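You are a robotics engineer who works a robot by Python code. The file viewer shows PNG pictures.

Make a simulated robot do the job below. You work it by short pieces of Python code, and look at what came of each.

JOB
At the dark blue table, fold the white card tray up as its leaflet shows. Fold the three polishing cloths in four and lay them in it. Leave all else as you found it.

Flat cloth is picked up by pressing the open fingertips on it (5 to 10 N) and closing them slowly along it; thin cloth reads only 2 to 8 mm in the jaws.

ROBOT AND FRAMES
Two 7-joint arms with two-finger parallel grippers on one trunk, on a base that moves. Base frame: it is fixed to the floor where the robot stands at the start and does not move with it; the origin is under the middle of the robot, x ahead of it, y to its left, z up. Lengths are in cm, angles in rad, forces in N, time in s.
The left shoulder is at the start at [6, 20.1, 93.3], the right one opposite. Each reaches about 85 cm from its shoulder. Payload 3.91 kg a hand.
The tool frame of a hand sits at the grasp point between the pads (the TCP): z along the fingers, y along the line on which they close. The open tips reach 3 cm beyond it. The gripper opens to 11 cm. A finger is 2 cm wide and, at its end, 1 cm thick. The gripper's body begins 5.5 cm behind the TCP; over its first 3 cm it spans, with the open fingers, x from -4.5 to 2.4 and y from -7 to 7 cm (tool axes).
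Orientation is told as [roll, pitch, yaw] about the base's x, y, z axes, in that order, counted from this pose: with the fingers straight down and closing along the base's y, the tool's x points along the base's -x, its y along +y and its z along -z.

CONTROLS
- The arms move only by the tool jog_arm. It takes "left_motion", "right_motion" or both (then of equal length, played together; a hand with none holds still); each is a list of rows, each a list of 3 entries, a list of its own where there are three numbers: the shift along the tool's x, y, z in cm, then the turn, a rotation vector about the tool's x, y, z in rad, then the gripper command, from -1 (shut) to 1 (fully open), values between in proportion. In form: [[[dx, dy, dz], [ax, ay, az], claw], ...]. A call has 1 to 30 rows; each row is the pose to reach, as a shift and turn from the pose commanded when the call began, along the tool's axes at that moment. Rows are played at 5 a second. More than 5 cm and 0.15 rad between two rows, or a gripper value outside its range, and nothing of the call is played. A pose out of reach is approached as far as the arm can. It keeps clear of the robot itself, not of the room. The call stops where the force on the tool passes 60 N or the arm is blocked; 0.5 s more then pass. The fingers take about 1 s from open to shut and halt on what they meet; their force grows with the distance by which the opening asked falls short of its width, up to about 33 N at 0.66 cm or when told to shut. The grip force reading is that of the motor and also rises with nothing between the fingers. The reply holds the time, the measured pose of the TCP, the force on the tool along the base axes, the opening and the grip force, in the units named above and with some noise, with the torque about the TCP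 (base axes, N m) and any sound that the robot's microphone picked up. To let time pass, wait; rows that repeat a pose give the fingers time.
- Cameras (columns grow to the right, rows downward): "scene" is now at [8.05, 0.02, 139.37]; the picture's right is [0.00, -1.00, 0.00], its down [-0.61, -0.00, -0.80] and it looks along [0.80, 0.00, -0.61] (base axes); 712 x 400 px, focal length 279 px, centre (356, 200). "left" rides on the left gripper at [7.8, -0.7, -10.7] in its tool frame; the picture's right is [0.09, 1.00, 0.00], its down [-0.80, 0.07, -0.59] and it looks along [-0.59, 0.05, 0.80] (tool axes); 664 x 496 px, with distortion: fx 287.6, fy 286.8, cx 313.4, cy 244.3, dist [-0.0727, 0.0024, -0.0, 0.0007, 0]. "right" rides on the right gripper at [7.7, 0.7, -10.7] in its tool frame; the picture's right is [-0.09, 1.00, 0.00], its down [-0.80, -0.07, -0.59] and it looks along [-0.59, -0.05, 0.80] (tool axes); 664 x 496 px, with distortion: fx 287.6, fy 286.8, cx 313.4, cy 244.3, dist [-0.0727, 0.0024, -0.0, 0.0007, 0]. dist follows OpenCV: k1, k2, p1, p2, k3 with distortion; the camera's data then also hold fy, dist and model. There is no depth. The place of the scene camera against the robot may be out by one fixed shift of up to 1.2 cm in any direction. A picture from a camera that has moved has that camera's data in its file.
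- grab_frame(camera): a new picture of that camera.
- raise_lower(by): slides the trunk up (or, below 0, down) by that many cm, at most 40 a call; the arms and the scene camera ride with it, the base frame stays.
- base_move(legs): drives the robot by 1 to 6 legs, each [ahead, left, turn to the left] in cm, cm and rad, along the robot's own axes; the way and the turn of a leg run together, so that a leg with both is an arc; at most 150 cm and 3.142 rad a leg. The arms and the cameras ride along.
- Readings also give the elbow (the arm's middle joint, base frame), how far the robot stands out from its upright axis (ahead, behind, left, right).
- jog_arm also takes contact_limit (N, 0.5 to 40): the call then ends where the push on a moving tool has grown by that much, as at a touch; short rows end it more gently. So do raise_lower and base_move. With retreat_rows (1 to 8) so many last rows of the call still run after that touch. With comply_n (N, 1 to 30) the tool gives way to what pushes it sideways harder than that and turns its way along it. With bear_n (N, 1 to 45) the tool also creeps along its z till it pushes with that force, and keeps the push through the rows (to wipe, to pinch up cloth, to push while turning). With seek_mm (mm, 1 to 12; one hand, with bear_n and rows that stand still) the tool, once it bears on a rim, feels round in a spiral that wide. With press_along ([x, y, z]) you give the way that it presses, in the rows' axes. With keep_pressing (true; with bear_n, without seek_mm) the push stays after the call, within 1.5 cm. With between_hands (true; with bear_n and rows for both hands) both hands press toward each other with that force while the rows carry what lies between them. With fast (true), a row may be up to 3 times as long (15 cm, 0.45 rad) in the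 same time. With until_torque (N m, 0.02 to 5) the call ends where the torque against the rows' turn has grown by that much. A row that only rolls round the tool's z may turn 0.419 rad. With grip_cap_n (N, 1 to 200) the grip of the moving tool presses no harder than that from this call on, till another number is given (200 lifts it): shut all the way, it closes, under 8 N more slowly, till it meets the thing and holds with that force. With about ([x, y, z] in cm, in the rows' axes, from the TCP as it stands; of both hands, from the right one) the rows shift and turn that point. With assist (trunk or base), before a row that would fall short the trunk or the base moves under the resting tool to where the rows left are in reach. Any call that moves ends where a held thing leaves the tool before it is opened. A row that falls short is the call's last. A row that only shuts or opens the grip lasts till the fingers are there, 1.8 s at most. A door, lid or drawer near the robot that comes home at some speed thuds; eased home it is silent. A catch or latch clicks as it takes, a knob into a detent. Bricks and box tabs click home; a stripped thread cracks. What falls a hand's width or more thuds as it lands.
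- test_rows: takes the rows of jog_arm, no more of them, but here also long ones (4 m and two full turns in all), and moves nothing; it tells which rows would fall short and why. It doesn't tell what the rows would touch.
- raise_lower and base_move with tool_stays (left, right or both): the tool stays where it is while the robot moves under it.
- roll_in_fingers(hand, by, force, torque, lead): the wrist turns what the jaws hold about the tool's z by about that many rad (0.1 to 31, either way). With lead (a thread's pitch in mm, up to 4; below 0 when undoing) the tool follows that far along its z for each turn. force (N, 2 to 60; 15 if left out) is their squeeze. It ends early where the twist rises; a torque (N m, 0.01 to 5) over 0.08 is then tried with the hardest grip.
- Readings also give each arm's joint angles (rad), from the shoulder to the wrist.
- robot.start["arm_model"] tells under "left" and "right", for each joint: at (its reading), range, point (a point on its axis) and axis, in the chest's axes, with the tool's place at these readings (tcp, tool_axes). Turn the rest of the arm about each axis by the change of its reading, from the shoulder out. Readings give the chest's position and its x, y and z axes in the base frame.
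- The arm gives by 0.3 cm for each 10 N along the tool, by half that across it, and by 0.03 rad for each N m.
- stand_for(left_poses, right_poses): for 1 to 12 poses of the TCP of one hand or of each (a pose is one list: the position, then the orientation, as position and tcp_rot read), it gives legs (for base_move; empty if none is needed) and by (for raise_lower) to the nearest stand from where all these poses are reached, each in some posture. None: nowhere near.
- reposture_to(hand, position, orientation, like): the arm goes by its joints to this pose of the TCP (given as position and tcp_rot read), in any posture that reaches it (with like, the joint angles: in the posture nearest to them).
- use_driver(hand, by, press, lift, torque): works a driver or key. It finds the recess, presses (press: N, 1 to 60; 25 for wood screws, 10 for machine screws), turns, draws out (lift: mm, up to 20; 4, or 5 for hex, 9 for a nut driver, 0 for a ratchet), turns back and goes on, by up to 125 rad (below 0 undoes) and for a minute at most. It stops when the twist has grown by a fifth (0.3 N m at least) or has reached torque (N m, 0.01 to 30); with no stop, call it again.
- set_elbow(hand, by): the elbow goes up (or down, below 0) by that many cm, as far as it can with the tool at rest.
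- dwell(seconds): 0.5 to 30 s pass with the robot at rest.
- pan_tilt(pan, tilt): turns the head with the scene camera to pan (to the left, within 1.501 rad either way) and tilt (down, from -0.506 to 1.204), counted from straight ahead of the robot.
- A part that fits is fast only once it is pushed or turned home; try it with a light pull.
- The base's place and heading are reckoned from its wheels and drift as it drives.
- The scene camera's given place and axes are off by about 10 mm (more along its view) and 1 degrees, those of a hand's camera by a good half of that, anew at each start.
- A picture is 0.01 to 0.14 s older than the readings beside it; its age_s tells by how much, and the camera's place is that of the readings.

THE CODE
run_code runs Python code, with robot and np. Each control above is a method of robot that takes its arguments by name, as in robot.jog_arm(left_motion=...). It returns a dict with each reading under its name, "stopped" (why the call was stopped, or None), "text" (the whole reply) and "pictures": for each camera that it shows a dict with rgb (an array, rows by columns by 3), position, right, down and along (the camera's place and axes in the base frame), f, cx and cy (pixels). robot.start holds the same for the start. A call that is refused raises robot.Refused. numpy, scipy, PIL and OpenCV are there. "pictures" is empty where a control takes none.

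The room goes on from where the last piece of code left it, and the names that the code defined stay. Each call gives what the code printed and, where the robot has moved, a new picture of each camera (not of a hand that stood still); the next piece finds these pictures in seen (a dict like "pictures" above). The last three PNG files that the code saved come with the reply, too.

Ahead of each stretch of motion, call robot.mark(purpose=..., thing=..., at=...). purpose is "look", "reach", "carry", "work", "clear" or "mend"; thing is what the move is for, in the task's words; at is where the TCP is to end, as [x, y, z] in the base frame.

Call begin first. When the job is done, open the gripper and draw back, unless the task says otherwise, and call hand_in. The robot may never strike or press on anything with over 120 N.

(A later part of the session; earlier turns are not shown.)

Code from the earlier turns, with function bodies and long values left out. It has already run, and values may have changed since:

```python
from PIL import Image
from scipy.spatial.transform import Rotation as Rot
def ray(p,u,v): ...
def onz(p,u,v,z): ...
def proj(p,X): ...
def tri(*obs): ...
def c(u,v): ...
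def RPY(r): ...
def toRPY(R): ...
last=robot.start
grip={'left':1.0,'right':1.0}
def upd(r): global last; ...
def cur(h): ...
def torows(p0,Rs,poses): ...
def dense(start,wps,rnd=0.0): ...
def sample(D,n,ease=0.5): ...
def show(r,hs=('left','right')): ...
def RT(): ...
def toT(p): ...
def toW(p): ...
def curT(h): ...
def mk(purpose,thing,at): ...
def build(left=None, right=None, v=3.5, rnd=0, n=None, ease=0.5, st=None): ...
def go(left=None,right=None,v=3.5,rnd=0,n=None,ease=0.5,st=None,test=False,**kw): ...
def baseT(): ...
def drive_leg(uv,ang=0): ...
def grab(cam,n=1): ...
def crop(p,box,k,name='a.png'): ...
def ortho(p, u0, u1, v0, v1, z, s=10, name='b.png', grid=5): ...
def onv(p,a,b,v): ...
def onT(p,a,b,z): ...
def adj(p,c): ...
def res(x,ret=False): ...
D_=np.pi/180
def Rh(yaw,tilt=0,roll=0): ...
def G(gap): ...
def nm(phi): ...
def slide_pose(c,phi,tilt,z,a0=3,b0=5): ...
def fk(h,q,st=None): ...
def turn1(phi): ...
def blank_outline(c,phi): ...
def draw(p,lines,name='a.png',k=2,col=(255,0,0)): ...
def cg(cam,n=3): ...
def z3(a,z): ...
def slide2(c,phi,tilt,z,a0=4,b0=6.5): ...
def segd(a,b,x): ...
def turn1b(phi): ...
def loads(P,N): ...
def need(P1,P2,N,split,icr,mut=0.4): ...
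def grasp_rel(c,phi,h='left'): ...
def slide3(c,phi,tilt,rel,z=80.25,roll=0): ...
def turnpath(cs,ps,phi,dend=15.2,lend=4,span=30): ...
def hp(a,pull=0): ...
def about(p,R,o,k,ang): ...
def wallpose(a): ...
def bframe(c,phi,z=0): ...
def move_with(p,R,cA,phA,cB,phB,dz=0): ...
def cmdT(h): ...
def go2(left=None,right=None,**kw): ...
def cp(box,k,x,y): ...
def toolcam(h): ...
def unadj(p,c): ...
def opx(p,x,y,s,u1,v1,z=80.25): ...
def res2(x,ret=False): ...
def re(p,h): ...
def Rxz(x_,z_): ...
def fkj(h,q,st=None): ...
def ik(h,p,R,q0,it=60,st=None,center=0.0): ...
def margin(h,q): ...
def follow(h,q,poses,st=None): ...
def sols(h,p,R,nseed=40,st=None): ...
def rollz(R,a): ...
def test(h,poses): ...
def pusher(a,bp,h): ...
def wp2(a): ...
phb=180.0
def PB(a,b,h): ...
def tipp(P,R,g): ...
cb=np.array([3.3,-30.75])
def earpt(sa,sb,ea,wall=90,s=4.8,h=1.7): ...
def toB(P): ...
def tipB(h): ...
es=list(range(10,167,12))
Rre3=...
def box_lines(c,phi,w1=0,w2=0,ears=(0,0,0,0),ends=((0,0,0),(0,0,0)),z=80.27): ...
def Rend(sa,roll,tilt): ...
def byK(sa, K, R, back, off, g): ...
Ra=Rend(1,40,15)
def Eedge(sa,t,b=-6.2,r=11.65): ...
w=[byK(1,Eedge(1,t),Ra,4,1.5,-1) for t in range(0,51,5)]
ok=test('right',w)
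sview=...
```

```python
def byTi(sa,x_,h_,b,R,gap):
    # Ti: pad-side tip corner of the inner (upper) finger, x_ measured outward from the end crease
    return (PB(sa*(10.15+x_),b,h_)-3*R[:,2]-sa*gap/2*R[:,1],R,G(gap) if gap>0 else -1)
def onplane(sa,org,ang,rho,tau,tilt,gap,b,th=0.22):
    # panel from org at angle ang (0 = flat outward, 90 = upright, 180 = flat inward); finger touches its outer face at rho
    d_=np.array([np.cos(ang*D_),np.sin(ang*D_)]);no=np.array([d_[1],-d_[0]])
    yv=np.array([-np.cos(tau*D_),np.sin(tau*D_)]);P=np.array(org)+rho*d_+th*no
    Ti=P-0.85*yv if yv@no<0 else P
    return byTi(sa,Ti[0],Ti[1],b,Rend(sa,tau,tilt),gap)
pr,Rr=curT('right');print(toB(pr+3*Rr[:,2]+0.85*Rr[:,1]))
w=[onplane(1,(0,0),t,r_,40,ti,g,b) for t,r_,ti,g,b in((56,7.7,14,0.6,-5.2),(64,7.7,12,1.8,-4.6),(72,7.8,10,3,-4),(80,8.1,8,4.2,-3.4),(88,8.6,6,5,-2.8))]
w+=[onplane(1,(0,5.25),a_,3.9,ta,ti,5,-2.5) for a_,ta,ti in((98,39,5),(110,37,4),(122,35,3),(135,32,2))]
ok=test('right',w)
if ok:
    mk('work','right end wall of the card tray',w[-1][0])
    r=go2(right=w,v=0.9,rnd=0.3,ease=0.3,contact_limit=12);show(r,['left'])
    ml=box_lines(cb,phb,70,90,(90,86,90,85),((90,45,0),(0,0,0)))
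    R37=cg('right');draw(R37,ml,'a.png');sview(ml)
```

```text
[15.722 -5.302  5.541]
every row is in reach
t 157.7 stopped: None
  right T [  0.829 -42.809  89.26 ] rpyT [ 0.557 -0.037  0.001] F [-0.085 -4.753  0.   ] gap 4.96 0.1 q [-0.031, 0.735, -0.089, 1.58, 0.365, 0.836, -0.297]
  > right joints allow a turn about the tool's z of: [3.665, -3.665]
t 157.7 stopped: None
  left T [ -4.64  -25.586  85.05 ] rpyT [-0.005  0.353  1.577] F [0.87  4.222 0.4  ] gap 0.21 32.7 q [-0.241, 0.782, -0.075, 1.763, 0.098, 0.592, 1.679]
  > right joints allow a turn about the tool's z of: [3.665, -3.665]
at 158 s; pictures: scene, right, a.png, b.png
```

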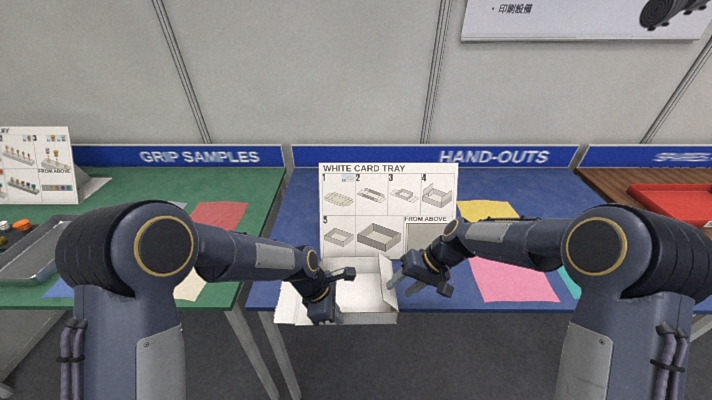

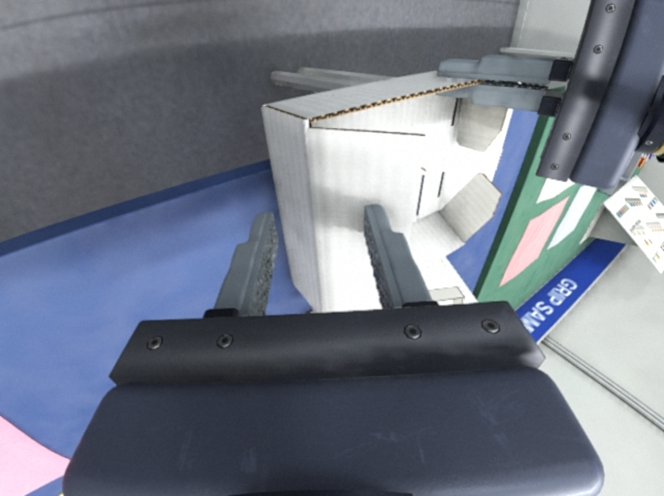

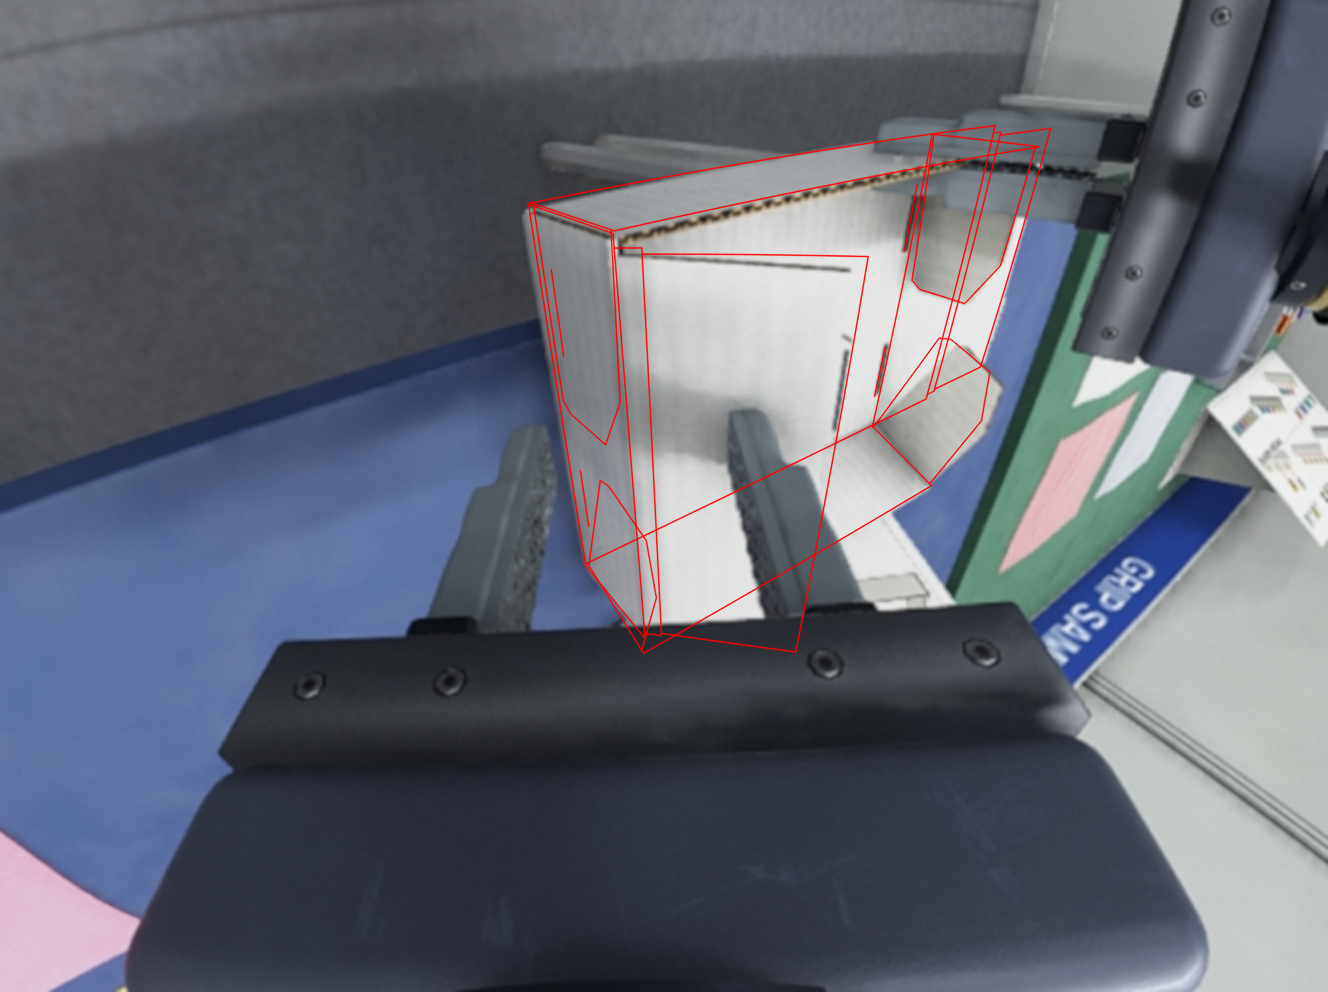

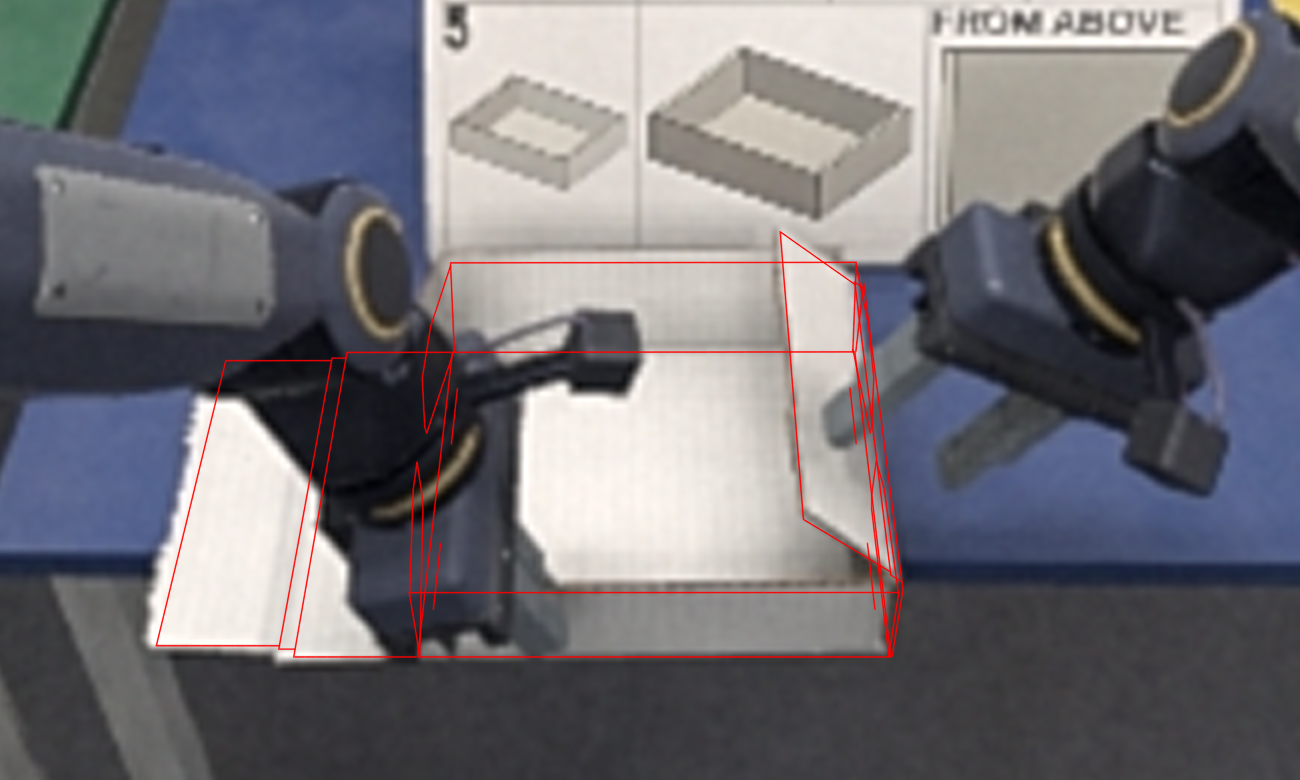

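```python
w=[onplane(1,(0,5.25),a_,3.9,ta,ti,5,b) for a_,ta,ti,b in((147,29,1,-2.4),(158,26,0,-2.2),(169,23,0,-2.1),(180,20,0,-2))]
for x_ in w:
    T=x_[0]+3*x_[1][:,2];print(toB(T+2.5*x_[1][:,1])-[10.15,0,0],toB(T-2.5*x_[1][:,1])-[10.15,0,0])
ok=test('right',w)
if ok:
    mk('work','right inner wall of the card tray',w[-1][0])
    r=go2(right=w,v=0.7,rnd=0.2,ease=0.3,contact_limit=12);show(r,['left'])
    ml=box_lines(cb,phb,85,90,(95,86,90,85),((90,90,0),(0,0,0)))
    R38=cg('right');draw(R38,ml,'a.png');sview([])
```

```text
[-2.408 -2.4    7.147] [ 1.966 -2.358  4.723]
[-3.534 -2.2    6.915] [ 0.96  -2.2    4.723]
[-3.786 -2.1    6.21 ] [ 0.816 -2.1    4.256]
[-3.9  -2.    5.47] [ 0.798 -2.     3.76 ]
every row is in reach
t 160.2 stopped: None
  right T [  1.2   -40.296  87.97 ] rpyT [0.354 0.007 0.001] F [-2.238 -2.8    5.6  ] gap 5.02 0.0 q [-0.246, 0.808, -0.222, 1.524, 0.223, 0.838, -0.056]
  > right joints allow a turn about the tool's z of: [3.665, -3.84]
t 160.2 stopped: None
  left T [ -4.64  -25.586  85.03 ] rpyT [-0.007  0.351  1.579] F [ 1.618  3.182 -0.2  ] gap 0.21 32.9 q [-0.244, 0.785, -0.079, 1.761, 0.098, 0.59, 1.684]
  > right joints allow a turn about the tool's z of: [3.665, -3.84]
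at 160 s; pictures: scene, right, a.png, b.png
```

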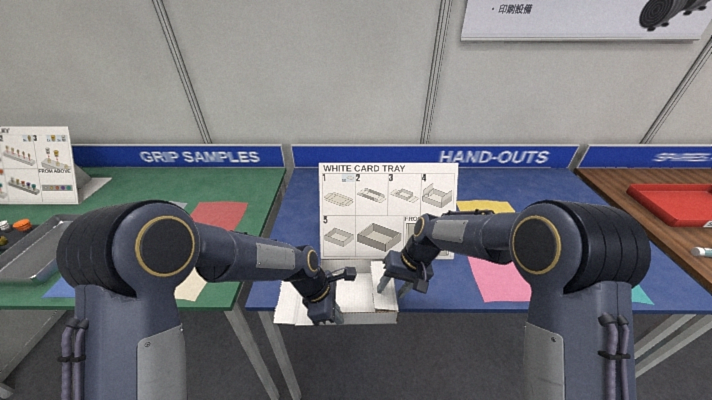

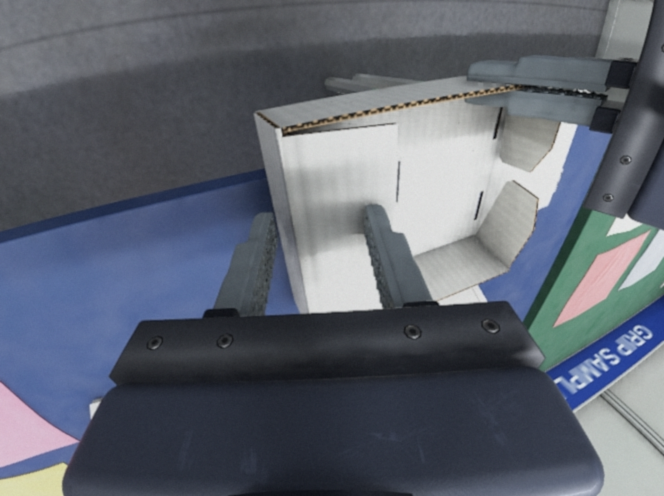

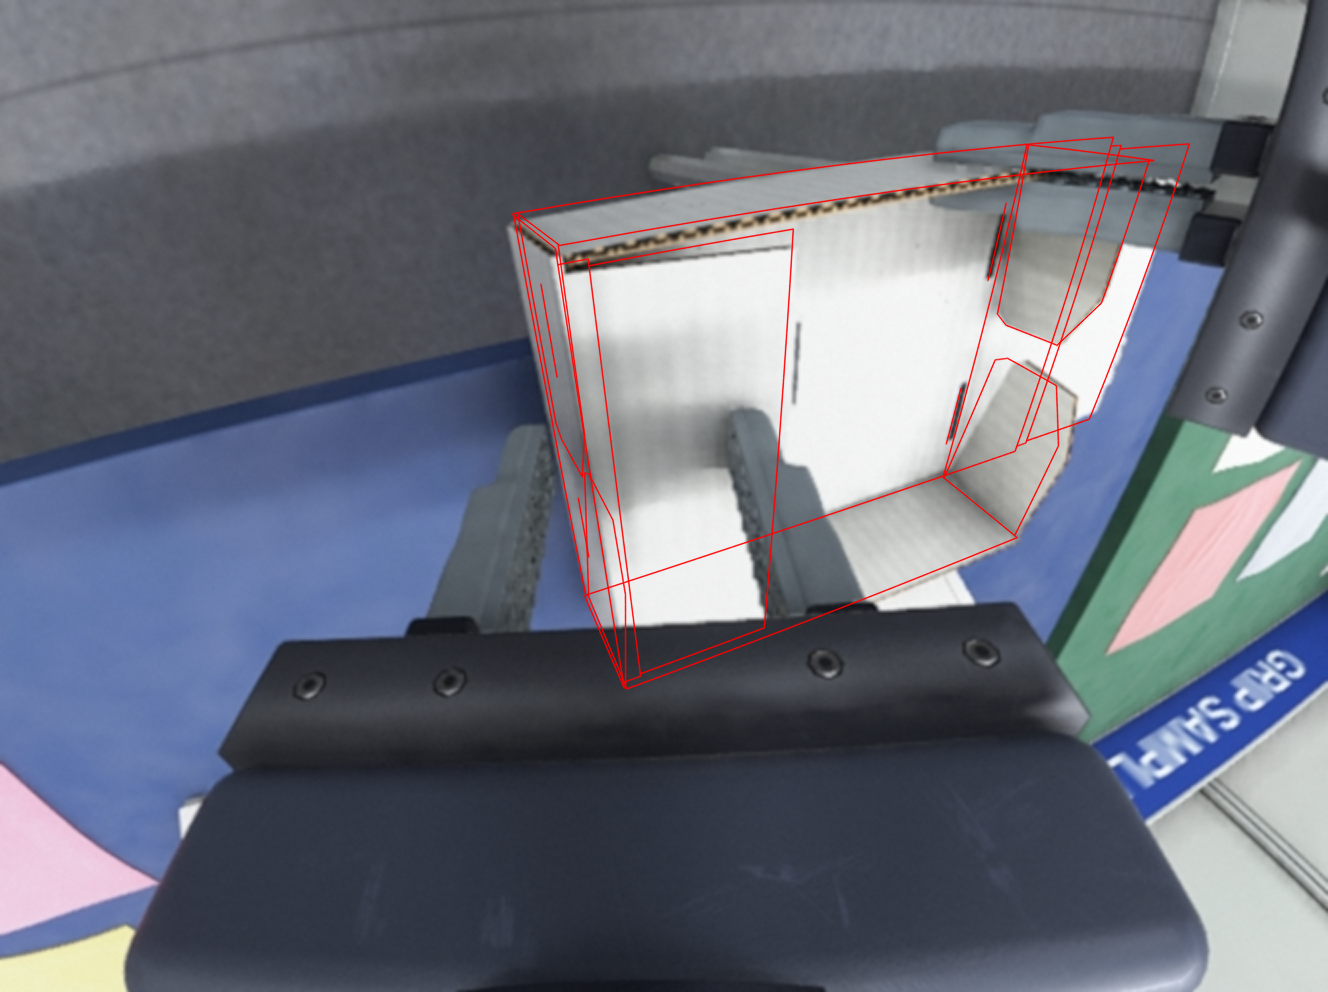

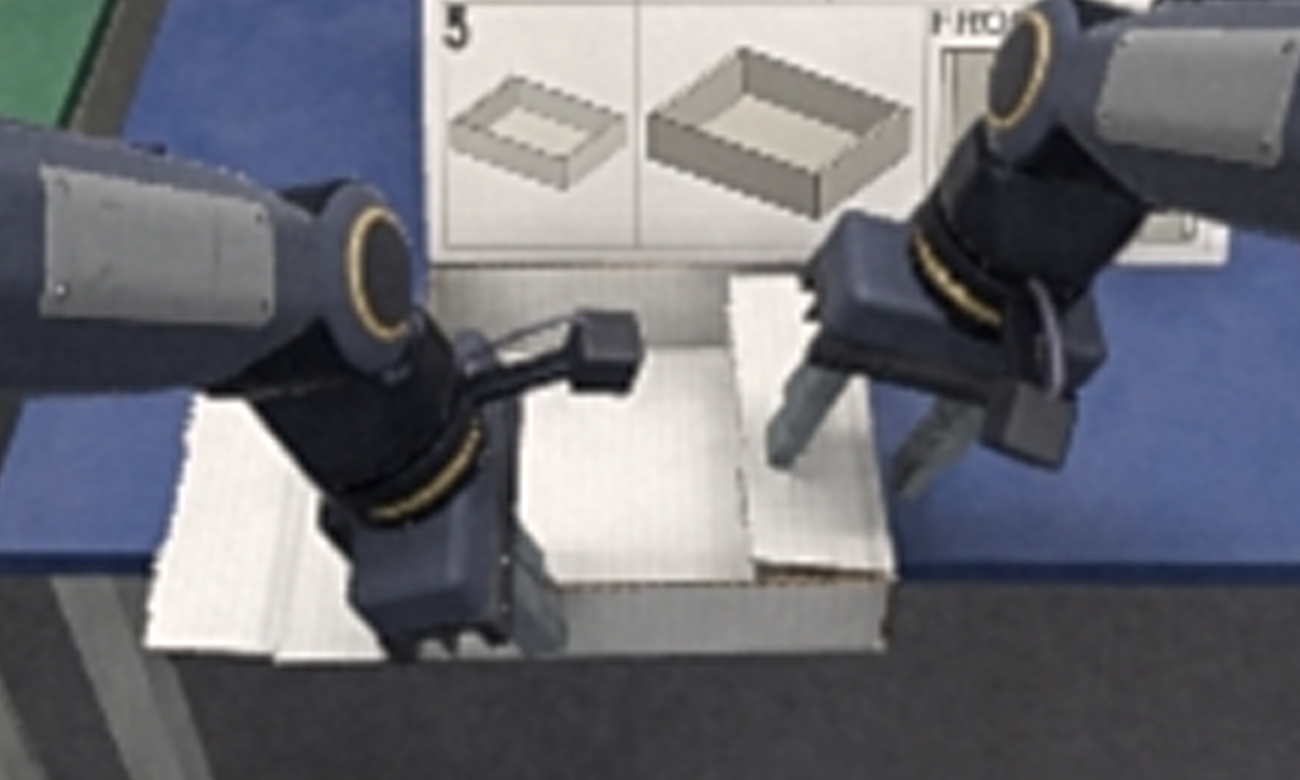

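```python
def strad(sa,xi,h_,tau,b=-2,xo=0.55): return byTi(sa,xi,h_,b,Rend(sa,tau,0),(xo-xi)/np.cos(tau*D_))
w=[strad(1,-3.9,4.7,14,xo=0.7),strad(1,-3.75,3.7,7,xo=0.6),strad(1,-3.4,2.7,2),strad(1,-3.0,2.0,0)]
ok=test('right',w)
if ok:
    mk('work','right inner wall of the card tray',w[-1][0])
    r=go2(right=w,n=14,rnd=0.2,ease=0.3,contact_limit=14);show(r,['left'])
    ml=box_lines(cb,phb,88,90,(92,86,90,85),((90,90,55),(0,0,0)))
    R39=cg('right');draw(R39,ml,'a.png');sview([])
```

```text
every row is in reach
t 162.8 stopped: stopped in row 10 (right hand): the force on the tool changed by as much as was asked; the commanded pose now lies on the row's line, as far along as the tool got
  right T [  1.385 -39.559  87.61 ] rpyT [ 0.162 -0.009  0.005] F [-0.678 -1.679  4.5  ] gap 4.33 0.1 q [-0.417, 0.857, -0.346, 1.501, 0.098, 0.841, 0.112]
  > right joints allow a turn about the tool's z of: [3.491, -3.84]
  > stopped in row 10 (right hand): the force on the tool changed by as much as was asked; the commanded pose now lies on the row's line, as far along as the tool got
t 162.8 stopped: stopped in row 10 (right hand): the force on the tool changed by as much as was asked; the commanded pose now lies on the row's line, as far along as the tool got
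  left T [ -4.541 -25.677  85.03 ] rpyT [-0.009  0.353  1.582] F [1.04  0.747 2.6  ] gap 0.21 33.1 q [-0.244, 0.785, -0.079, 1.761, 0.101, 0.586, 1.686]
  > right joints allow a turn about the tool's z of: [3.491, -3.84]
  > stopped in row 10 (right hand): the force on the tool changed by as much as was asked; the commanded pose now lies on the row's line, as far along as the tool got
at 163 s; pictures: scene, right, a.png, b.png
```

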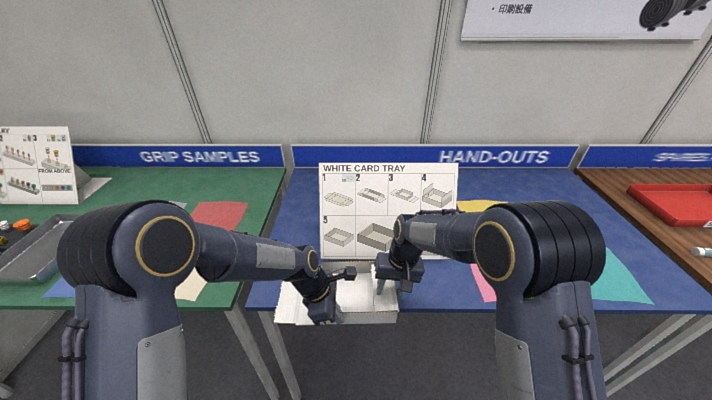

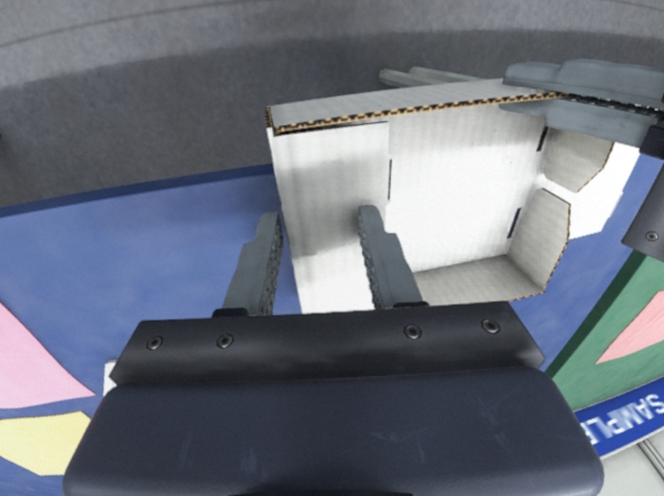

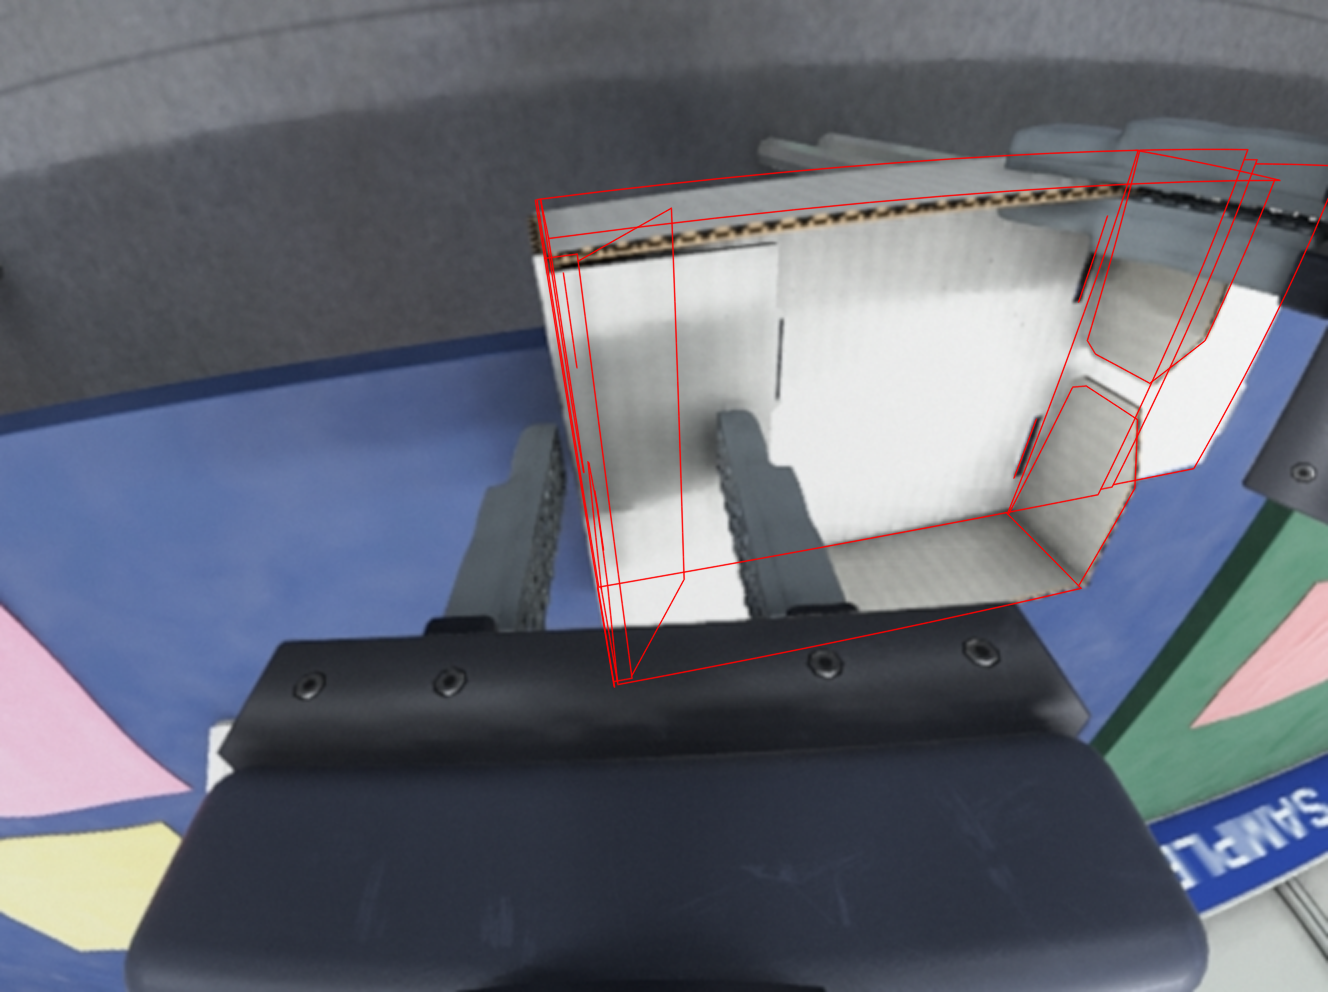

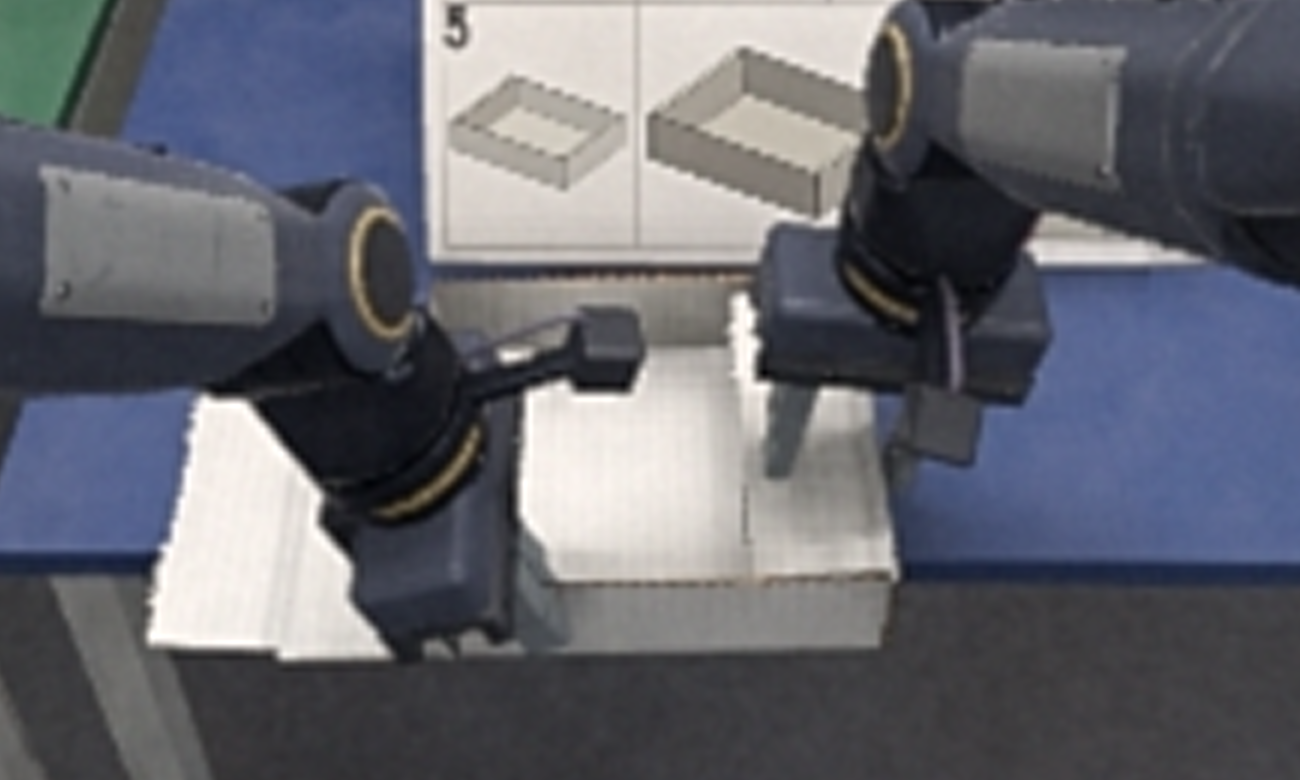

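```python
Rhb=Rh(-90,22)
pl,Rl=cmdT('left')
w=[(pl+[-0.2,0,0.1],Rl,G(4.2)),(pl+[-0.3,2,6],Rl,G(4.2)),tipp(PB(-9,-1,10),Rh(0,0,-15),G(4.5)),tipp(PB(-6.5,8.3,8.5),Rhb,G(4.5)),tipp(PB(-4.5,8.3,3.0),Rhb,G(4.5))]
poses=[w[0]]*3+sample(dense(w[0],w[1:],1.0),27,0.25)
ok=test('left',poses)
if ok:
    mk('mend','back long wall of the card tray',w[-1][0])
    r=upd(robot.jog_arm(left_motion=torows(pl,Rl,poses)));grip['left']=G(4.5);show(r)
    L40=cg('left');draw(L40,box_lines(cb,phb,88,88,(92,86,90,85),((90,90,10),(0,0,0))),'a.png');crop(L40,(100,150,520,330),3.6,'b.png')
```

```text
left hand would fall short: row 29, 30 (row 29: joint 7 at its end (1 is at the shoulder); short by 0.5 cm and 1.326 rad; another posture of the arm reaches the last pose; with assist the robot looks for a place from which the rows are in reach)
at 163 s; pictures: scene
```

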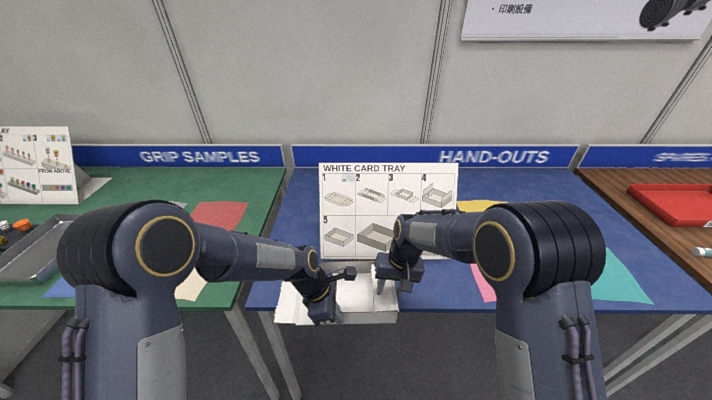

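```python
def torows(p0,Rs,poses):
    rows=[];prev=np.zeros(3)
    for p,R,g in poses:
        rv=Rot.from_matrix(Rs.T@R).as_rotvec();th=np.linalg.norm(rv)
        if th>2 and rv@prev<0: rv=-rv/th*(2*np.pi-th)
        prev=rv;rows.append([[round(float(a),4) for a in Rs.T@(p-p0)],[round(float(a),5) for a in rv],float(np.clip(g,-1,1))])
    return rows
ok=test('left',poses)
if ok:
    mk('mend','back long wall of the card tray',w[-1][0])
    r=upd(robot.jog_arm(left_motion=torows(pl,Rl,poses)));grip['left']=G(4.5);show(r)
    L40=cg('left');draw(L40,box_lines(cb,phb,88,88,(92,86,90,85),((90,90,10),(0,0,0))),'a.png');crop(L40,(100,150,520,330),3.6,'b.png')
```

```text
every row is in reach
t 169.2 stopped: None
  left T [ 11.546 -25.227  86.05 ] rpyT [ 0.    -0.386 -1.577] F [ 0.096 -0.027  0.   ] gap 4.51 0.0 q [0.119, 1.182, 0.562, 0.972, -0.541, 1.11, -1.204]
  right T [  1.384 -39.527  87.58 ] rpyT [ 0.161 -0.01   0.005] F [ 0.266 -0.905  3.5  ] gap 4.35 0.0 q [-0.422, 0.855, -0.347, 1.504, 0.096, 0.84, 0.113]
  > left joints allow a turn about the tool's z of: [1.92, -4.712]
at 169 s; pictures: scene, left, a.png, b.png
```

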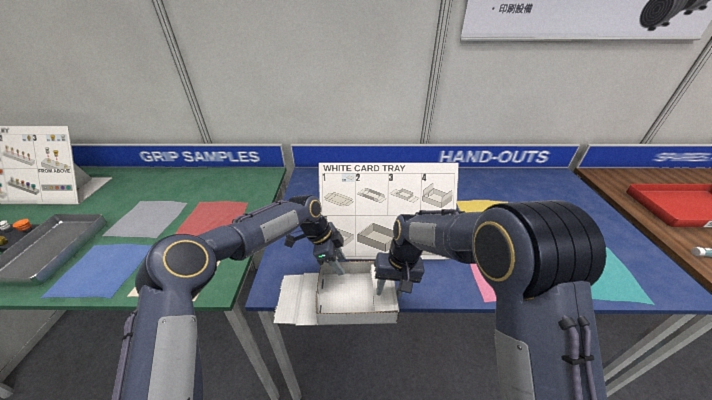

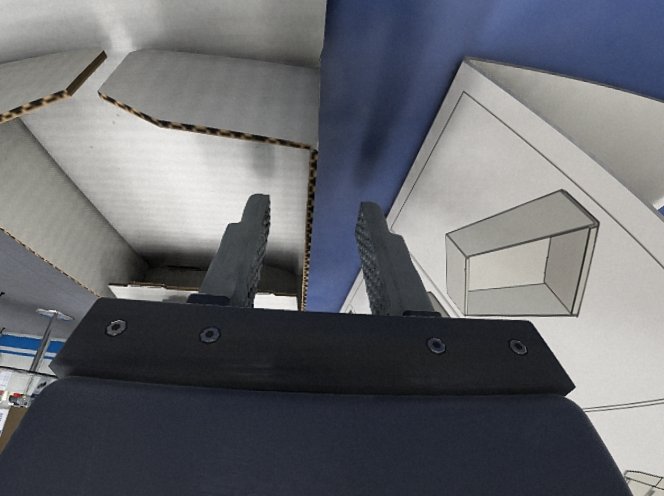

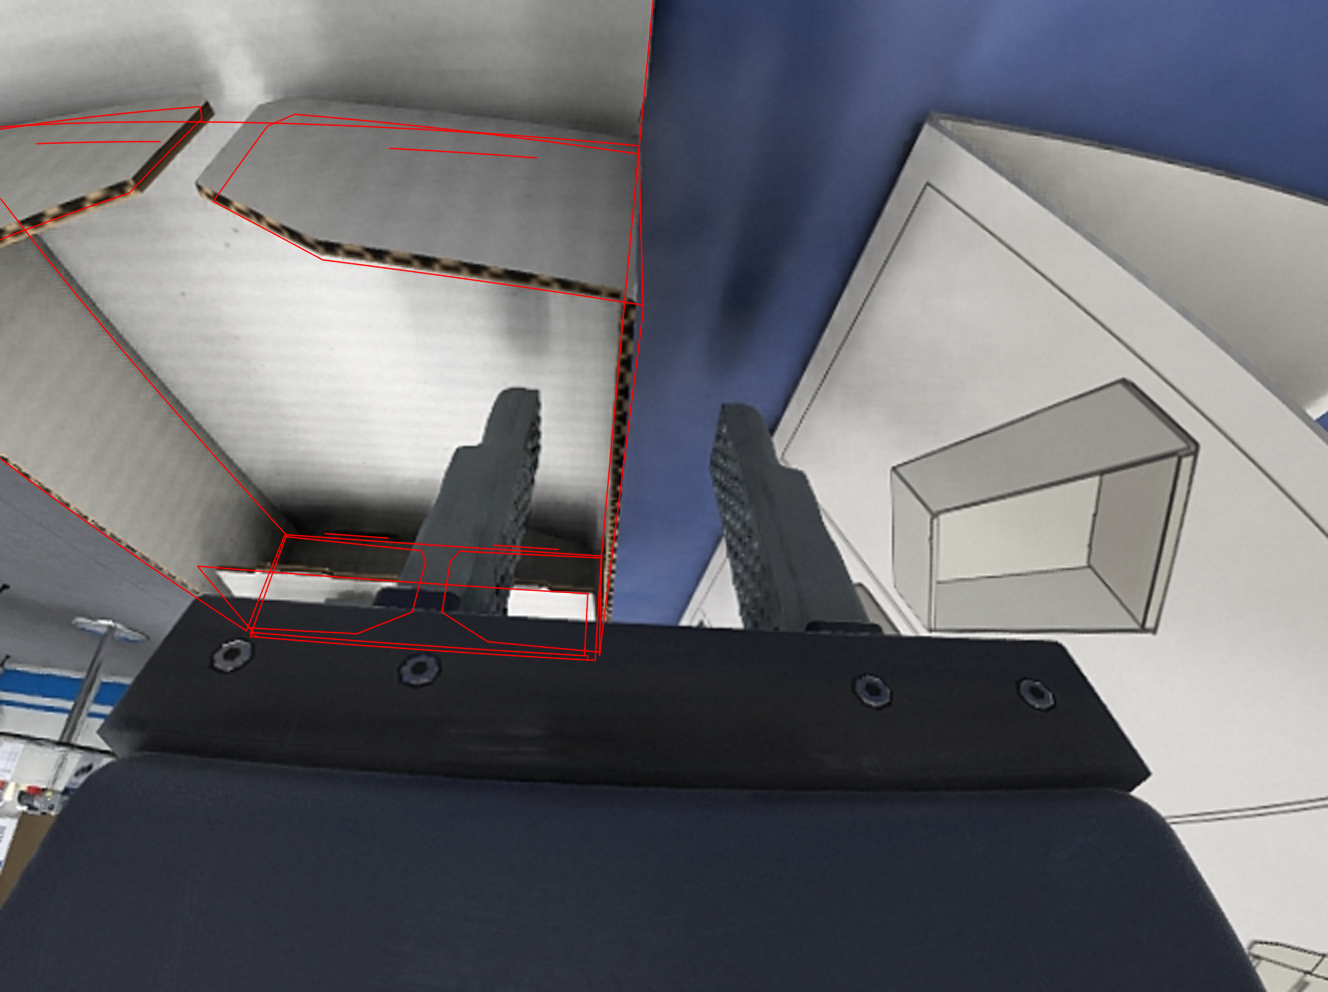

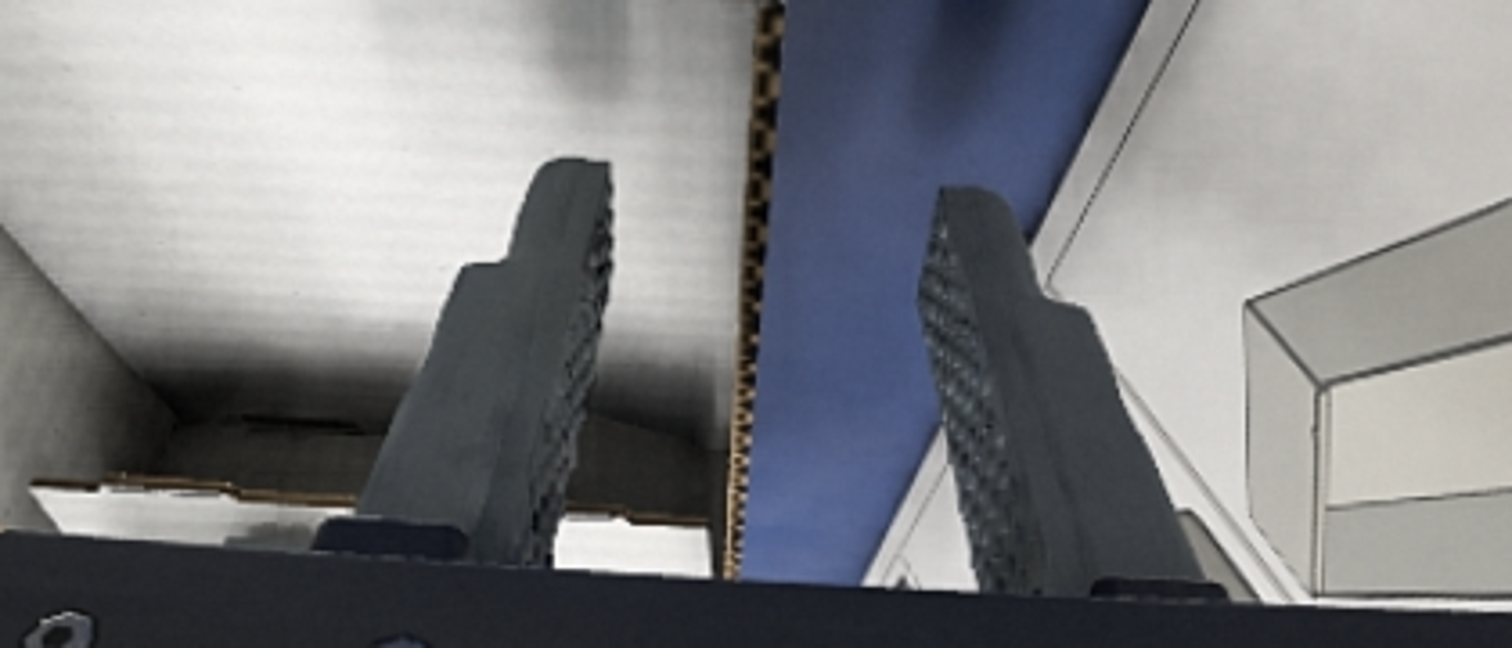

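```python
pz=tipp(PB(-4.2,8.02,2.2),Rhb,-1);mk('mend','back long wall of the card tray',pz[0])
r=upd(robot.jog_arm(left_motion=torows(*curT('left'),[(pz[0],pz[1],G(3.4)),(pz[0],pz[1],G(2.5)),pz])));grip['left']=-1;show(r)
def TiB(h,sa):
    p,R=curT(h);g=last[h+'_finger_gap'];T=p+3*R[:,2]
    f=lambda P:(lambda q:np.array([sa*q[0]-10.15,q[1],q[2]]))(toB(P))
    return f(T+sa*g/2*R[:,1]),f(T-sa*g/2*R[:,1])
print(TiB('right',1))
grip['right']=G(4.35)
pr,Rr=cmdT('right');w=[(pr+[0,0,0.9],Rr,G(4.35))]
mk('mend','right inner wall of the card tray',w[0][0])
r=go2(right=w,n=4);print(TiB('right',1))
def bright(p,box,k,name,g=0.5):
    im=Image.fromarray((255*(p['rgb']/255.)**g).astype(np.uint8)).crop(box);im.resize((int(im.width*k),int(im.height*k)),Image.BICUBIC).save(name)
L41=cg('left',5);bright(L41,(90,220,340,320),6,'a.png')
```

```text
t 170.4 stopped: None
  left T [ 11.361 -25.404  85.21 ] rpyT [-0.002 -0.377 -1.563] F [ 0.678 -0.917 -0.1  ] gap 0.21 32.7 q [0.115, 1.187, 0.55, 0.988, -0.546, 1.087, -1.183]
  right T [  1.36 -39.5   87.57] rpyT [ 0.161 -0.01   0.005] F [1.082 0.528 2.4  ] gap 4.35 0.6 q [-0.422, 0.853, -0.347, 1.506, 0.098, 0.836, 0.115]
  > left joints allow a turn about the tool's z of: [1.92, -4.712]
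(array([-4.028, -1.927,  4.688]), array([ 0.265, -1.898,  3.99 ]))
t 171.8 stopped: None
  right T [  1.294 -39.626  88.39 ] rpyT [ 0.159 -0.009  0.003] F [ 0.663 -0.601  1.4  ] gap 4.35 0.0 q [-0.429, 0.84, -0.353, 1.504, 0.093, 0.857, 0.12]
  > right joints allow a turn about the tool's z of: [3.491, -3.84]
(array([-3.896, -1.991,  5.502]), array([ 0.399, -1.971,  4.814]))
at 172 s; pictures: scene, right, left, a.png
```

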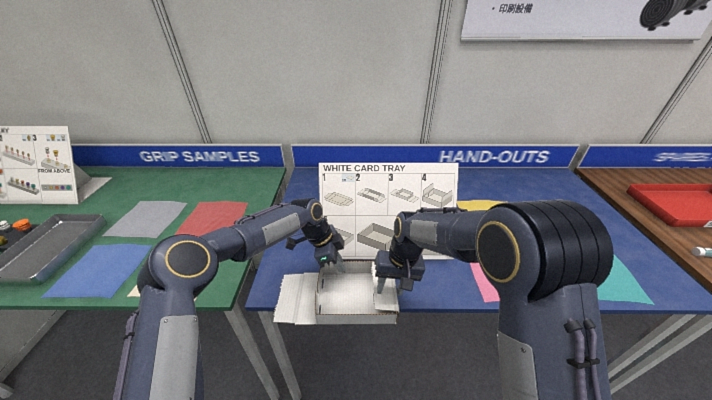

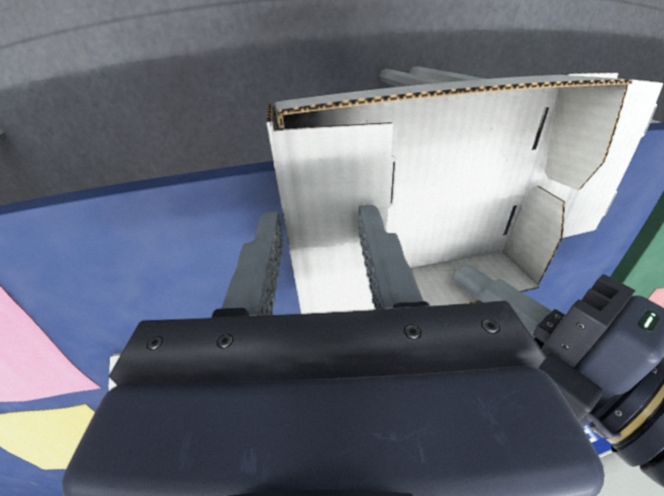

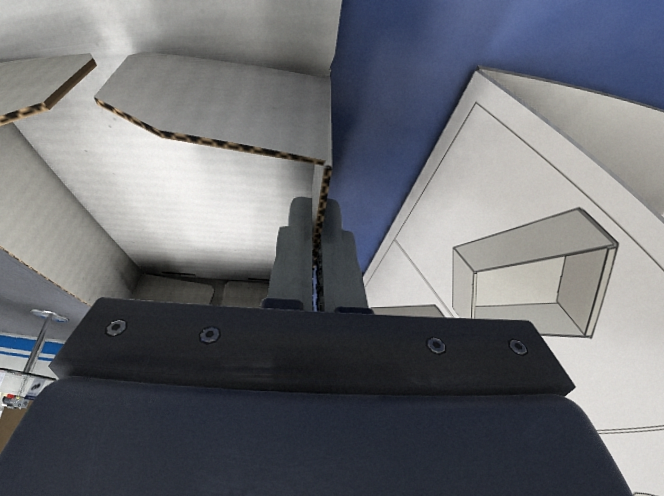

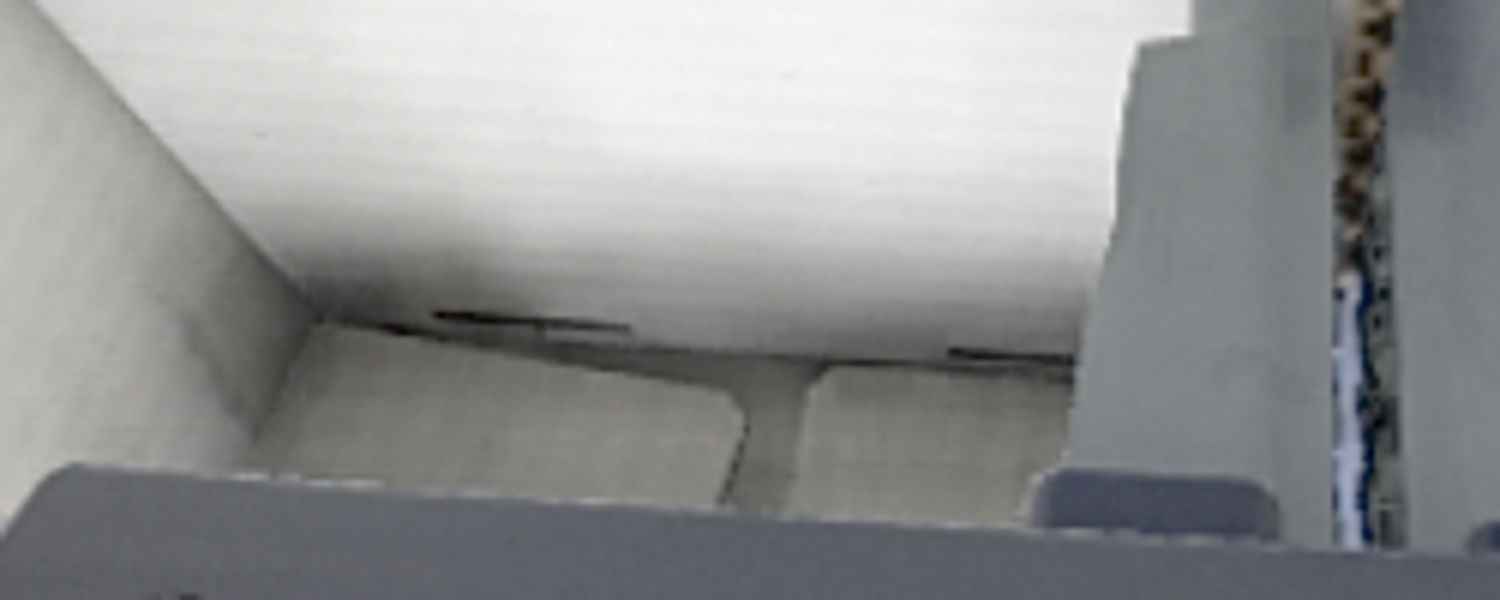

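```python
w=[strad(1,-3.85,4.6,7,xo=0.45),strad(1,-3.7,3.7,4,xo=0.45),strad(1,-3.4,2.7,1,xo=0.45),strad(1,-3.0,2.0,0,xo=0.45)]
ok=test('right',w)
if ok:
    mk('work','right inner wall of the card tray',w[-1][0])
    r=go2(right=w,n=12,rnd=0.2,ease=0.3,contact_limit=15);show(r,['left']);print(TiB('right',1))
    R42=cg('right');crop(R42,(200,50,560,330),3.5,'b.png')
    L42=cg('left',5);bright(L42,(90,220,340,320),6,'a.png',0.8)
```

```text
every row is in reach
t 174.6 stopped: None
  right T [  1.385 -39.559  85.34 ] rpyT [0.    0.    0.003] F [-0.062  1.263  3.7  ] gap 3.46 0.7 q [-0.517, 0.951, -0.435, 1.471, 0.014, 0.85, 0.229]
  > right joints allow a turn about the tool's z of: [3.491, -3.84]
t 174.6 stopped: None
  left T [ 11.352 -25.401  85.21 ] rpyT [-0.005 -0.377 -1.563] F [-0.116 -1.525 -0.2  ] gap 0.21 33.6 q [0.115, 1.189, 0.55, 0.986, -0.546, 1.091, -1.183]
  > right joints allow a turn about the tool's z of: [3.491, -3.84]
(array([-3.071, -1.92 ,  2.07 ]), array([ 0.389, -1.909,  2.07 ]))
at 175 s; pictures: scene, right, b.png, a.png
```

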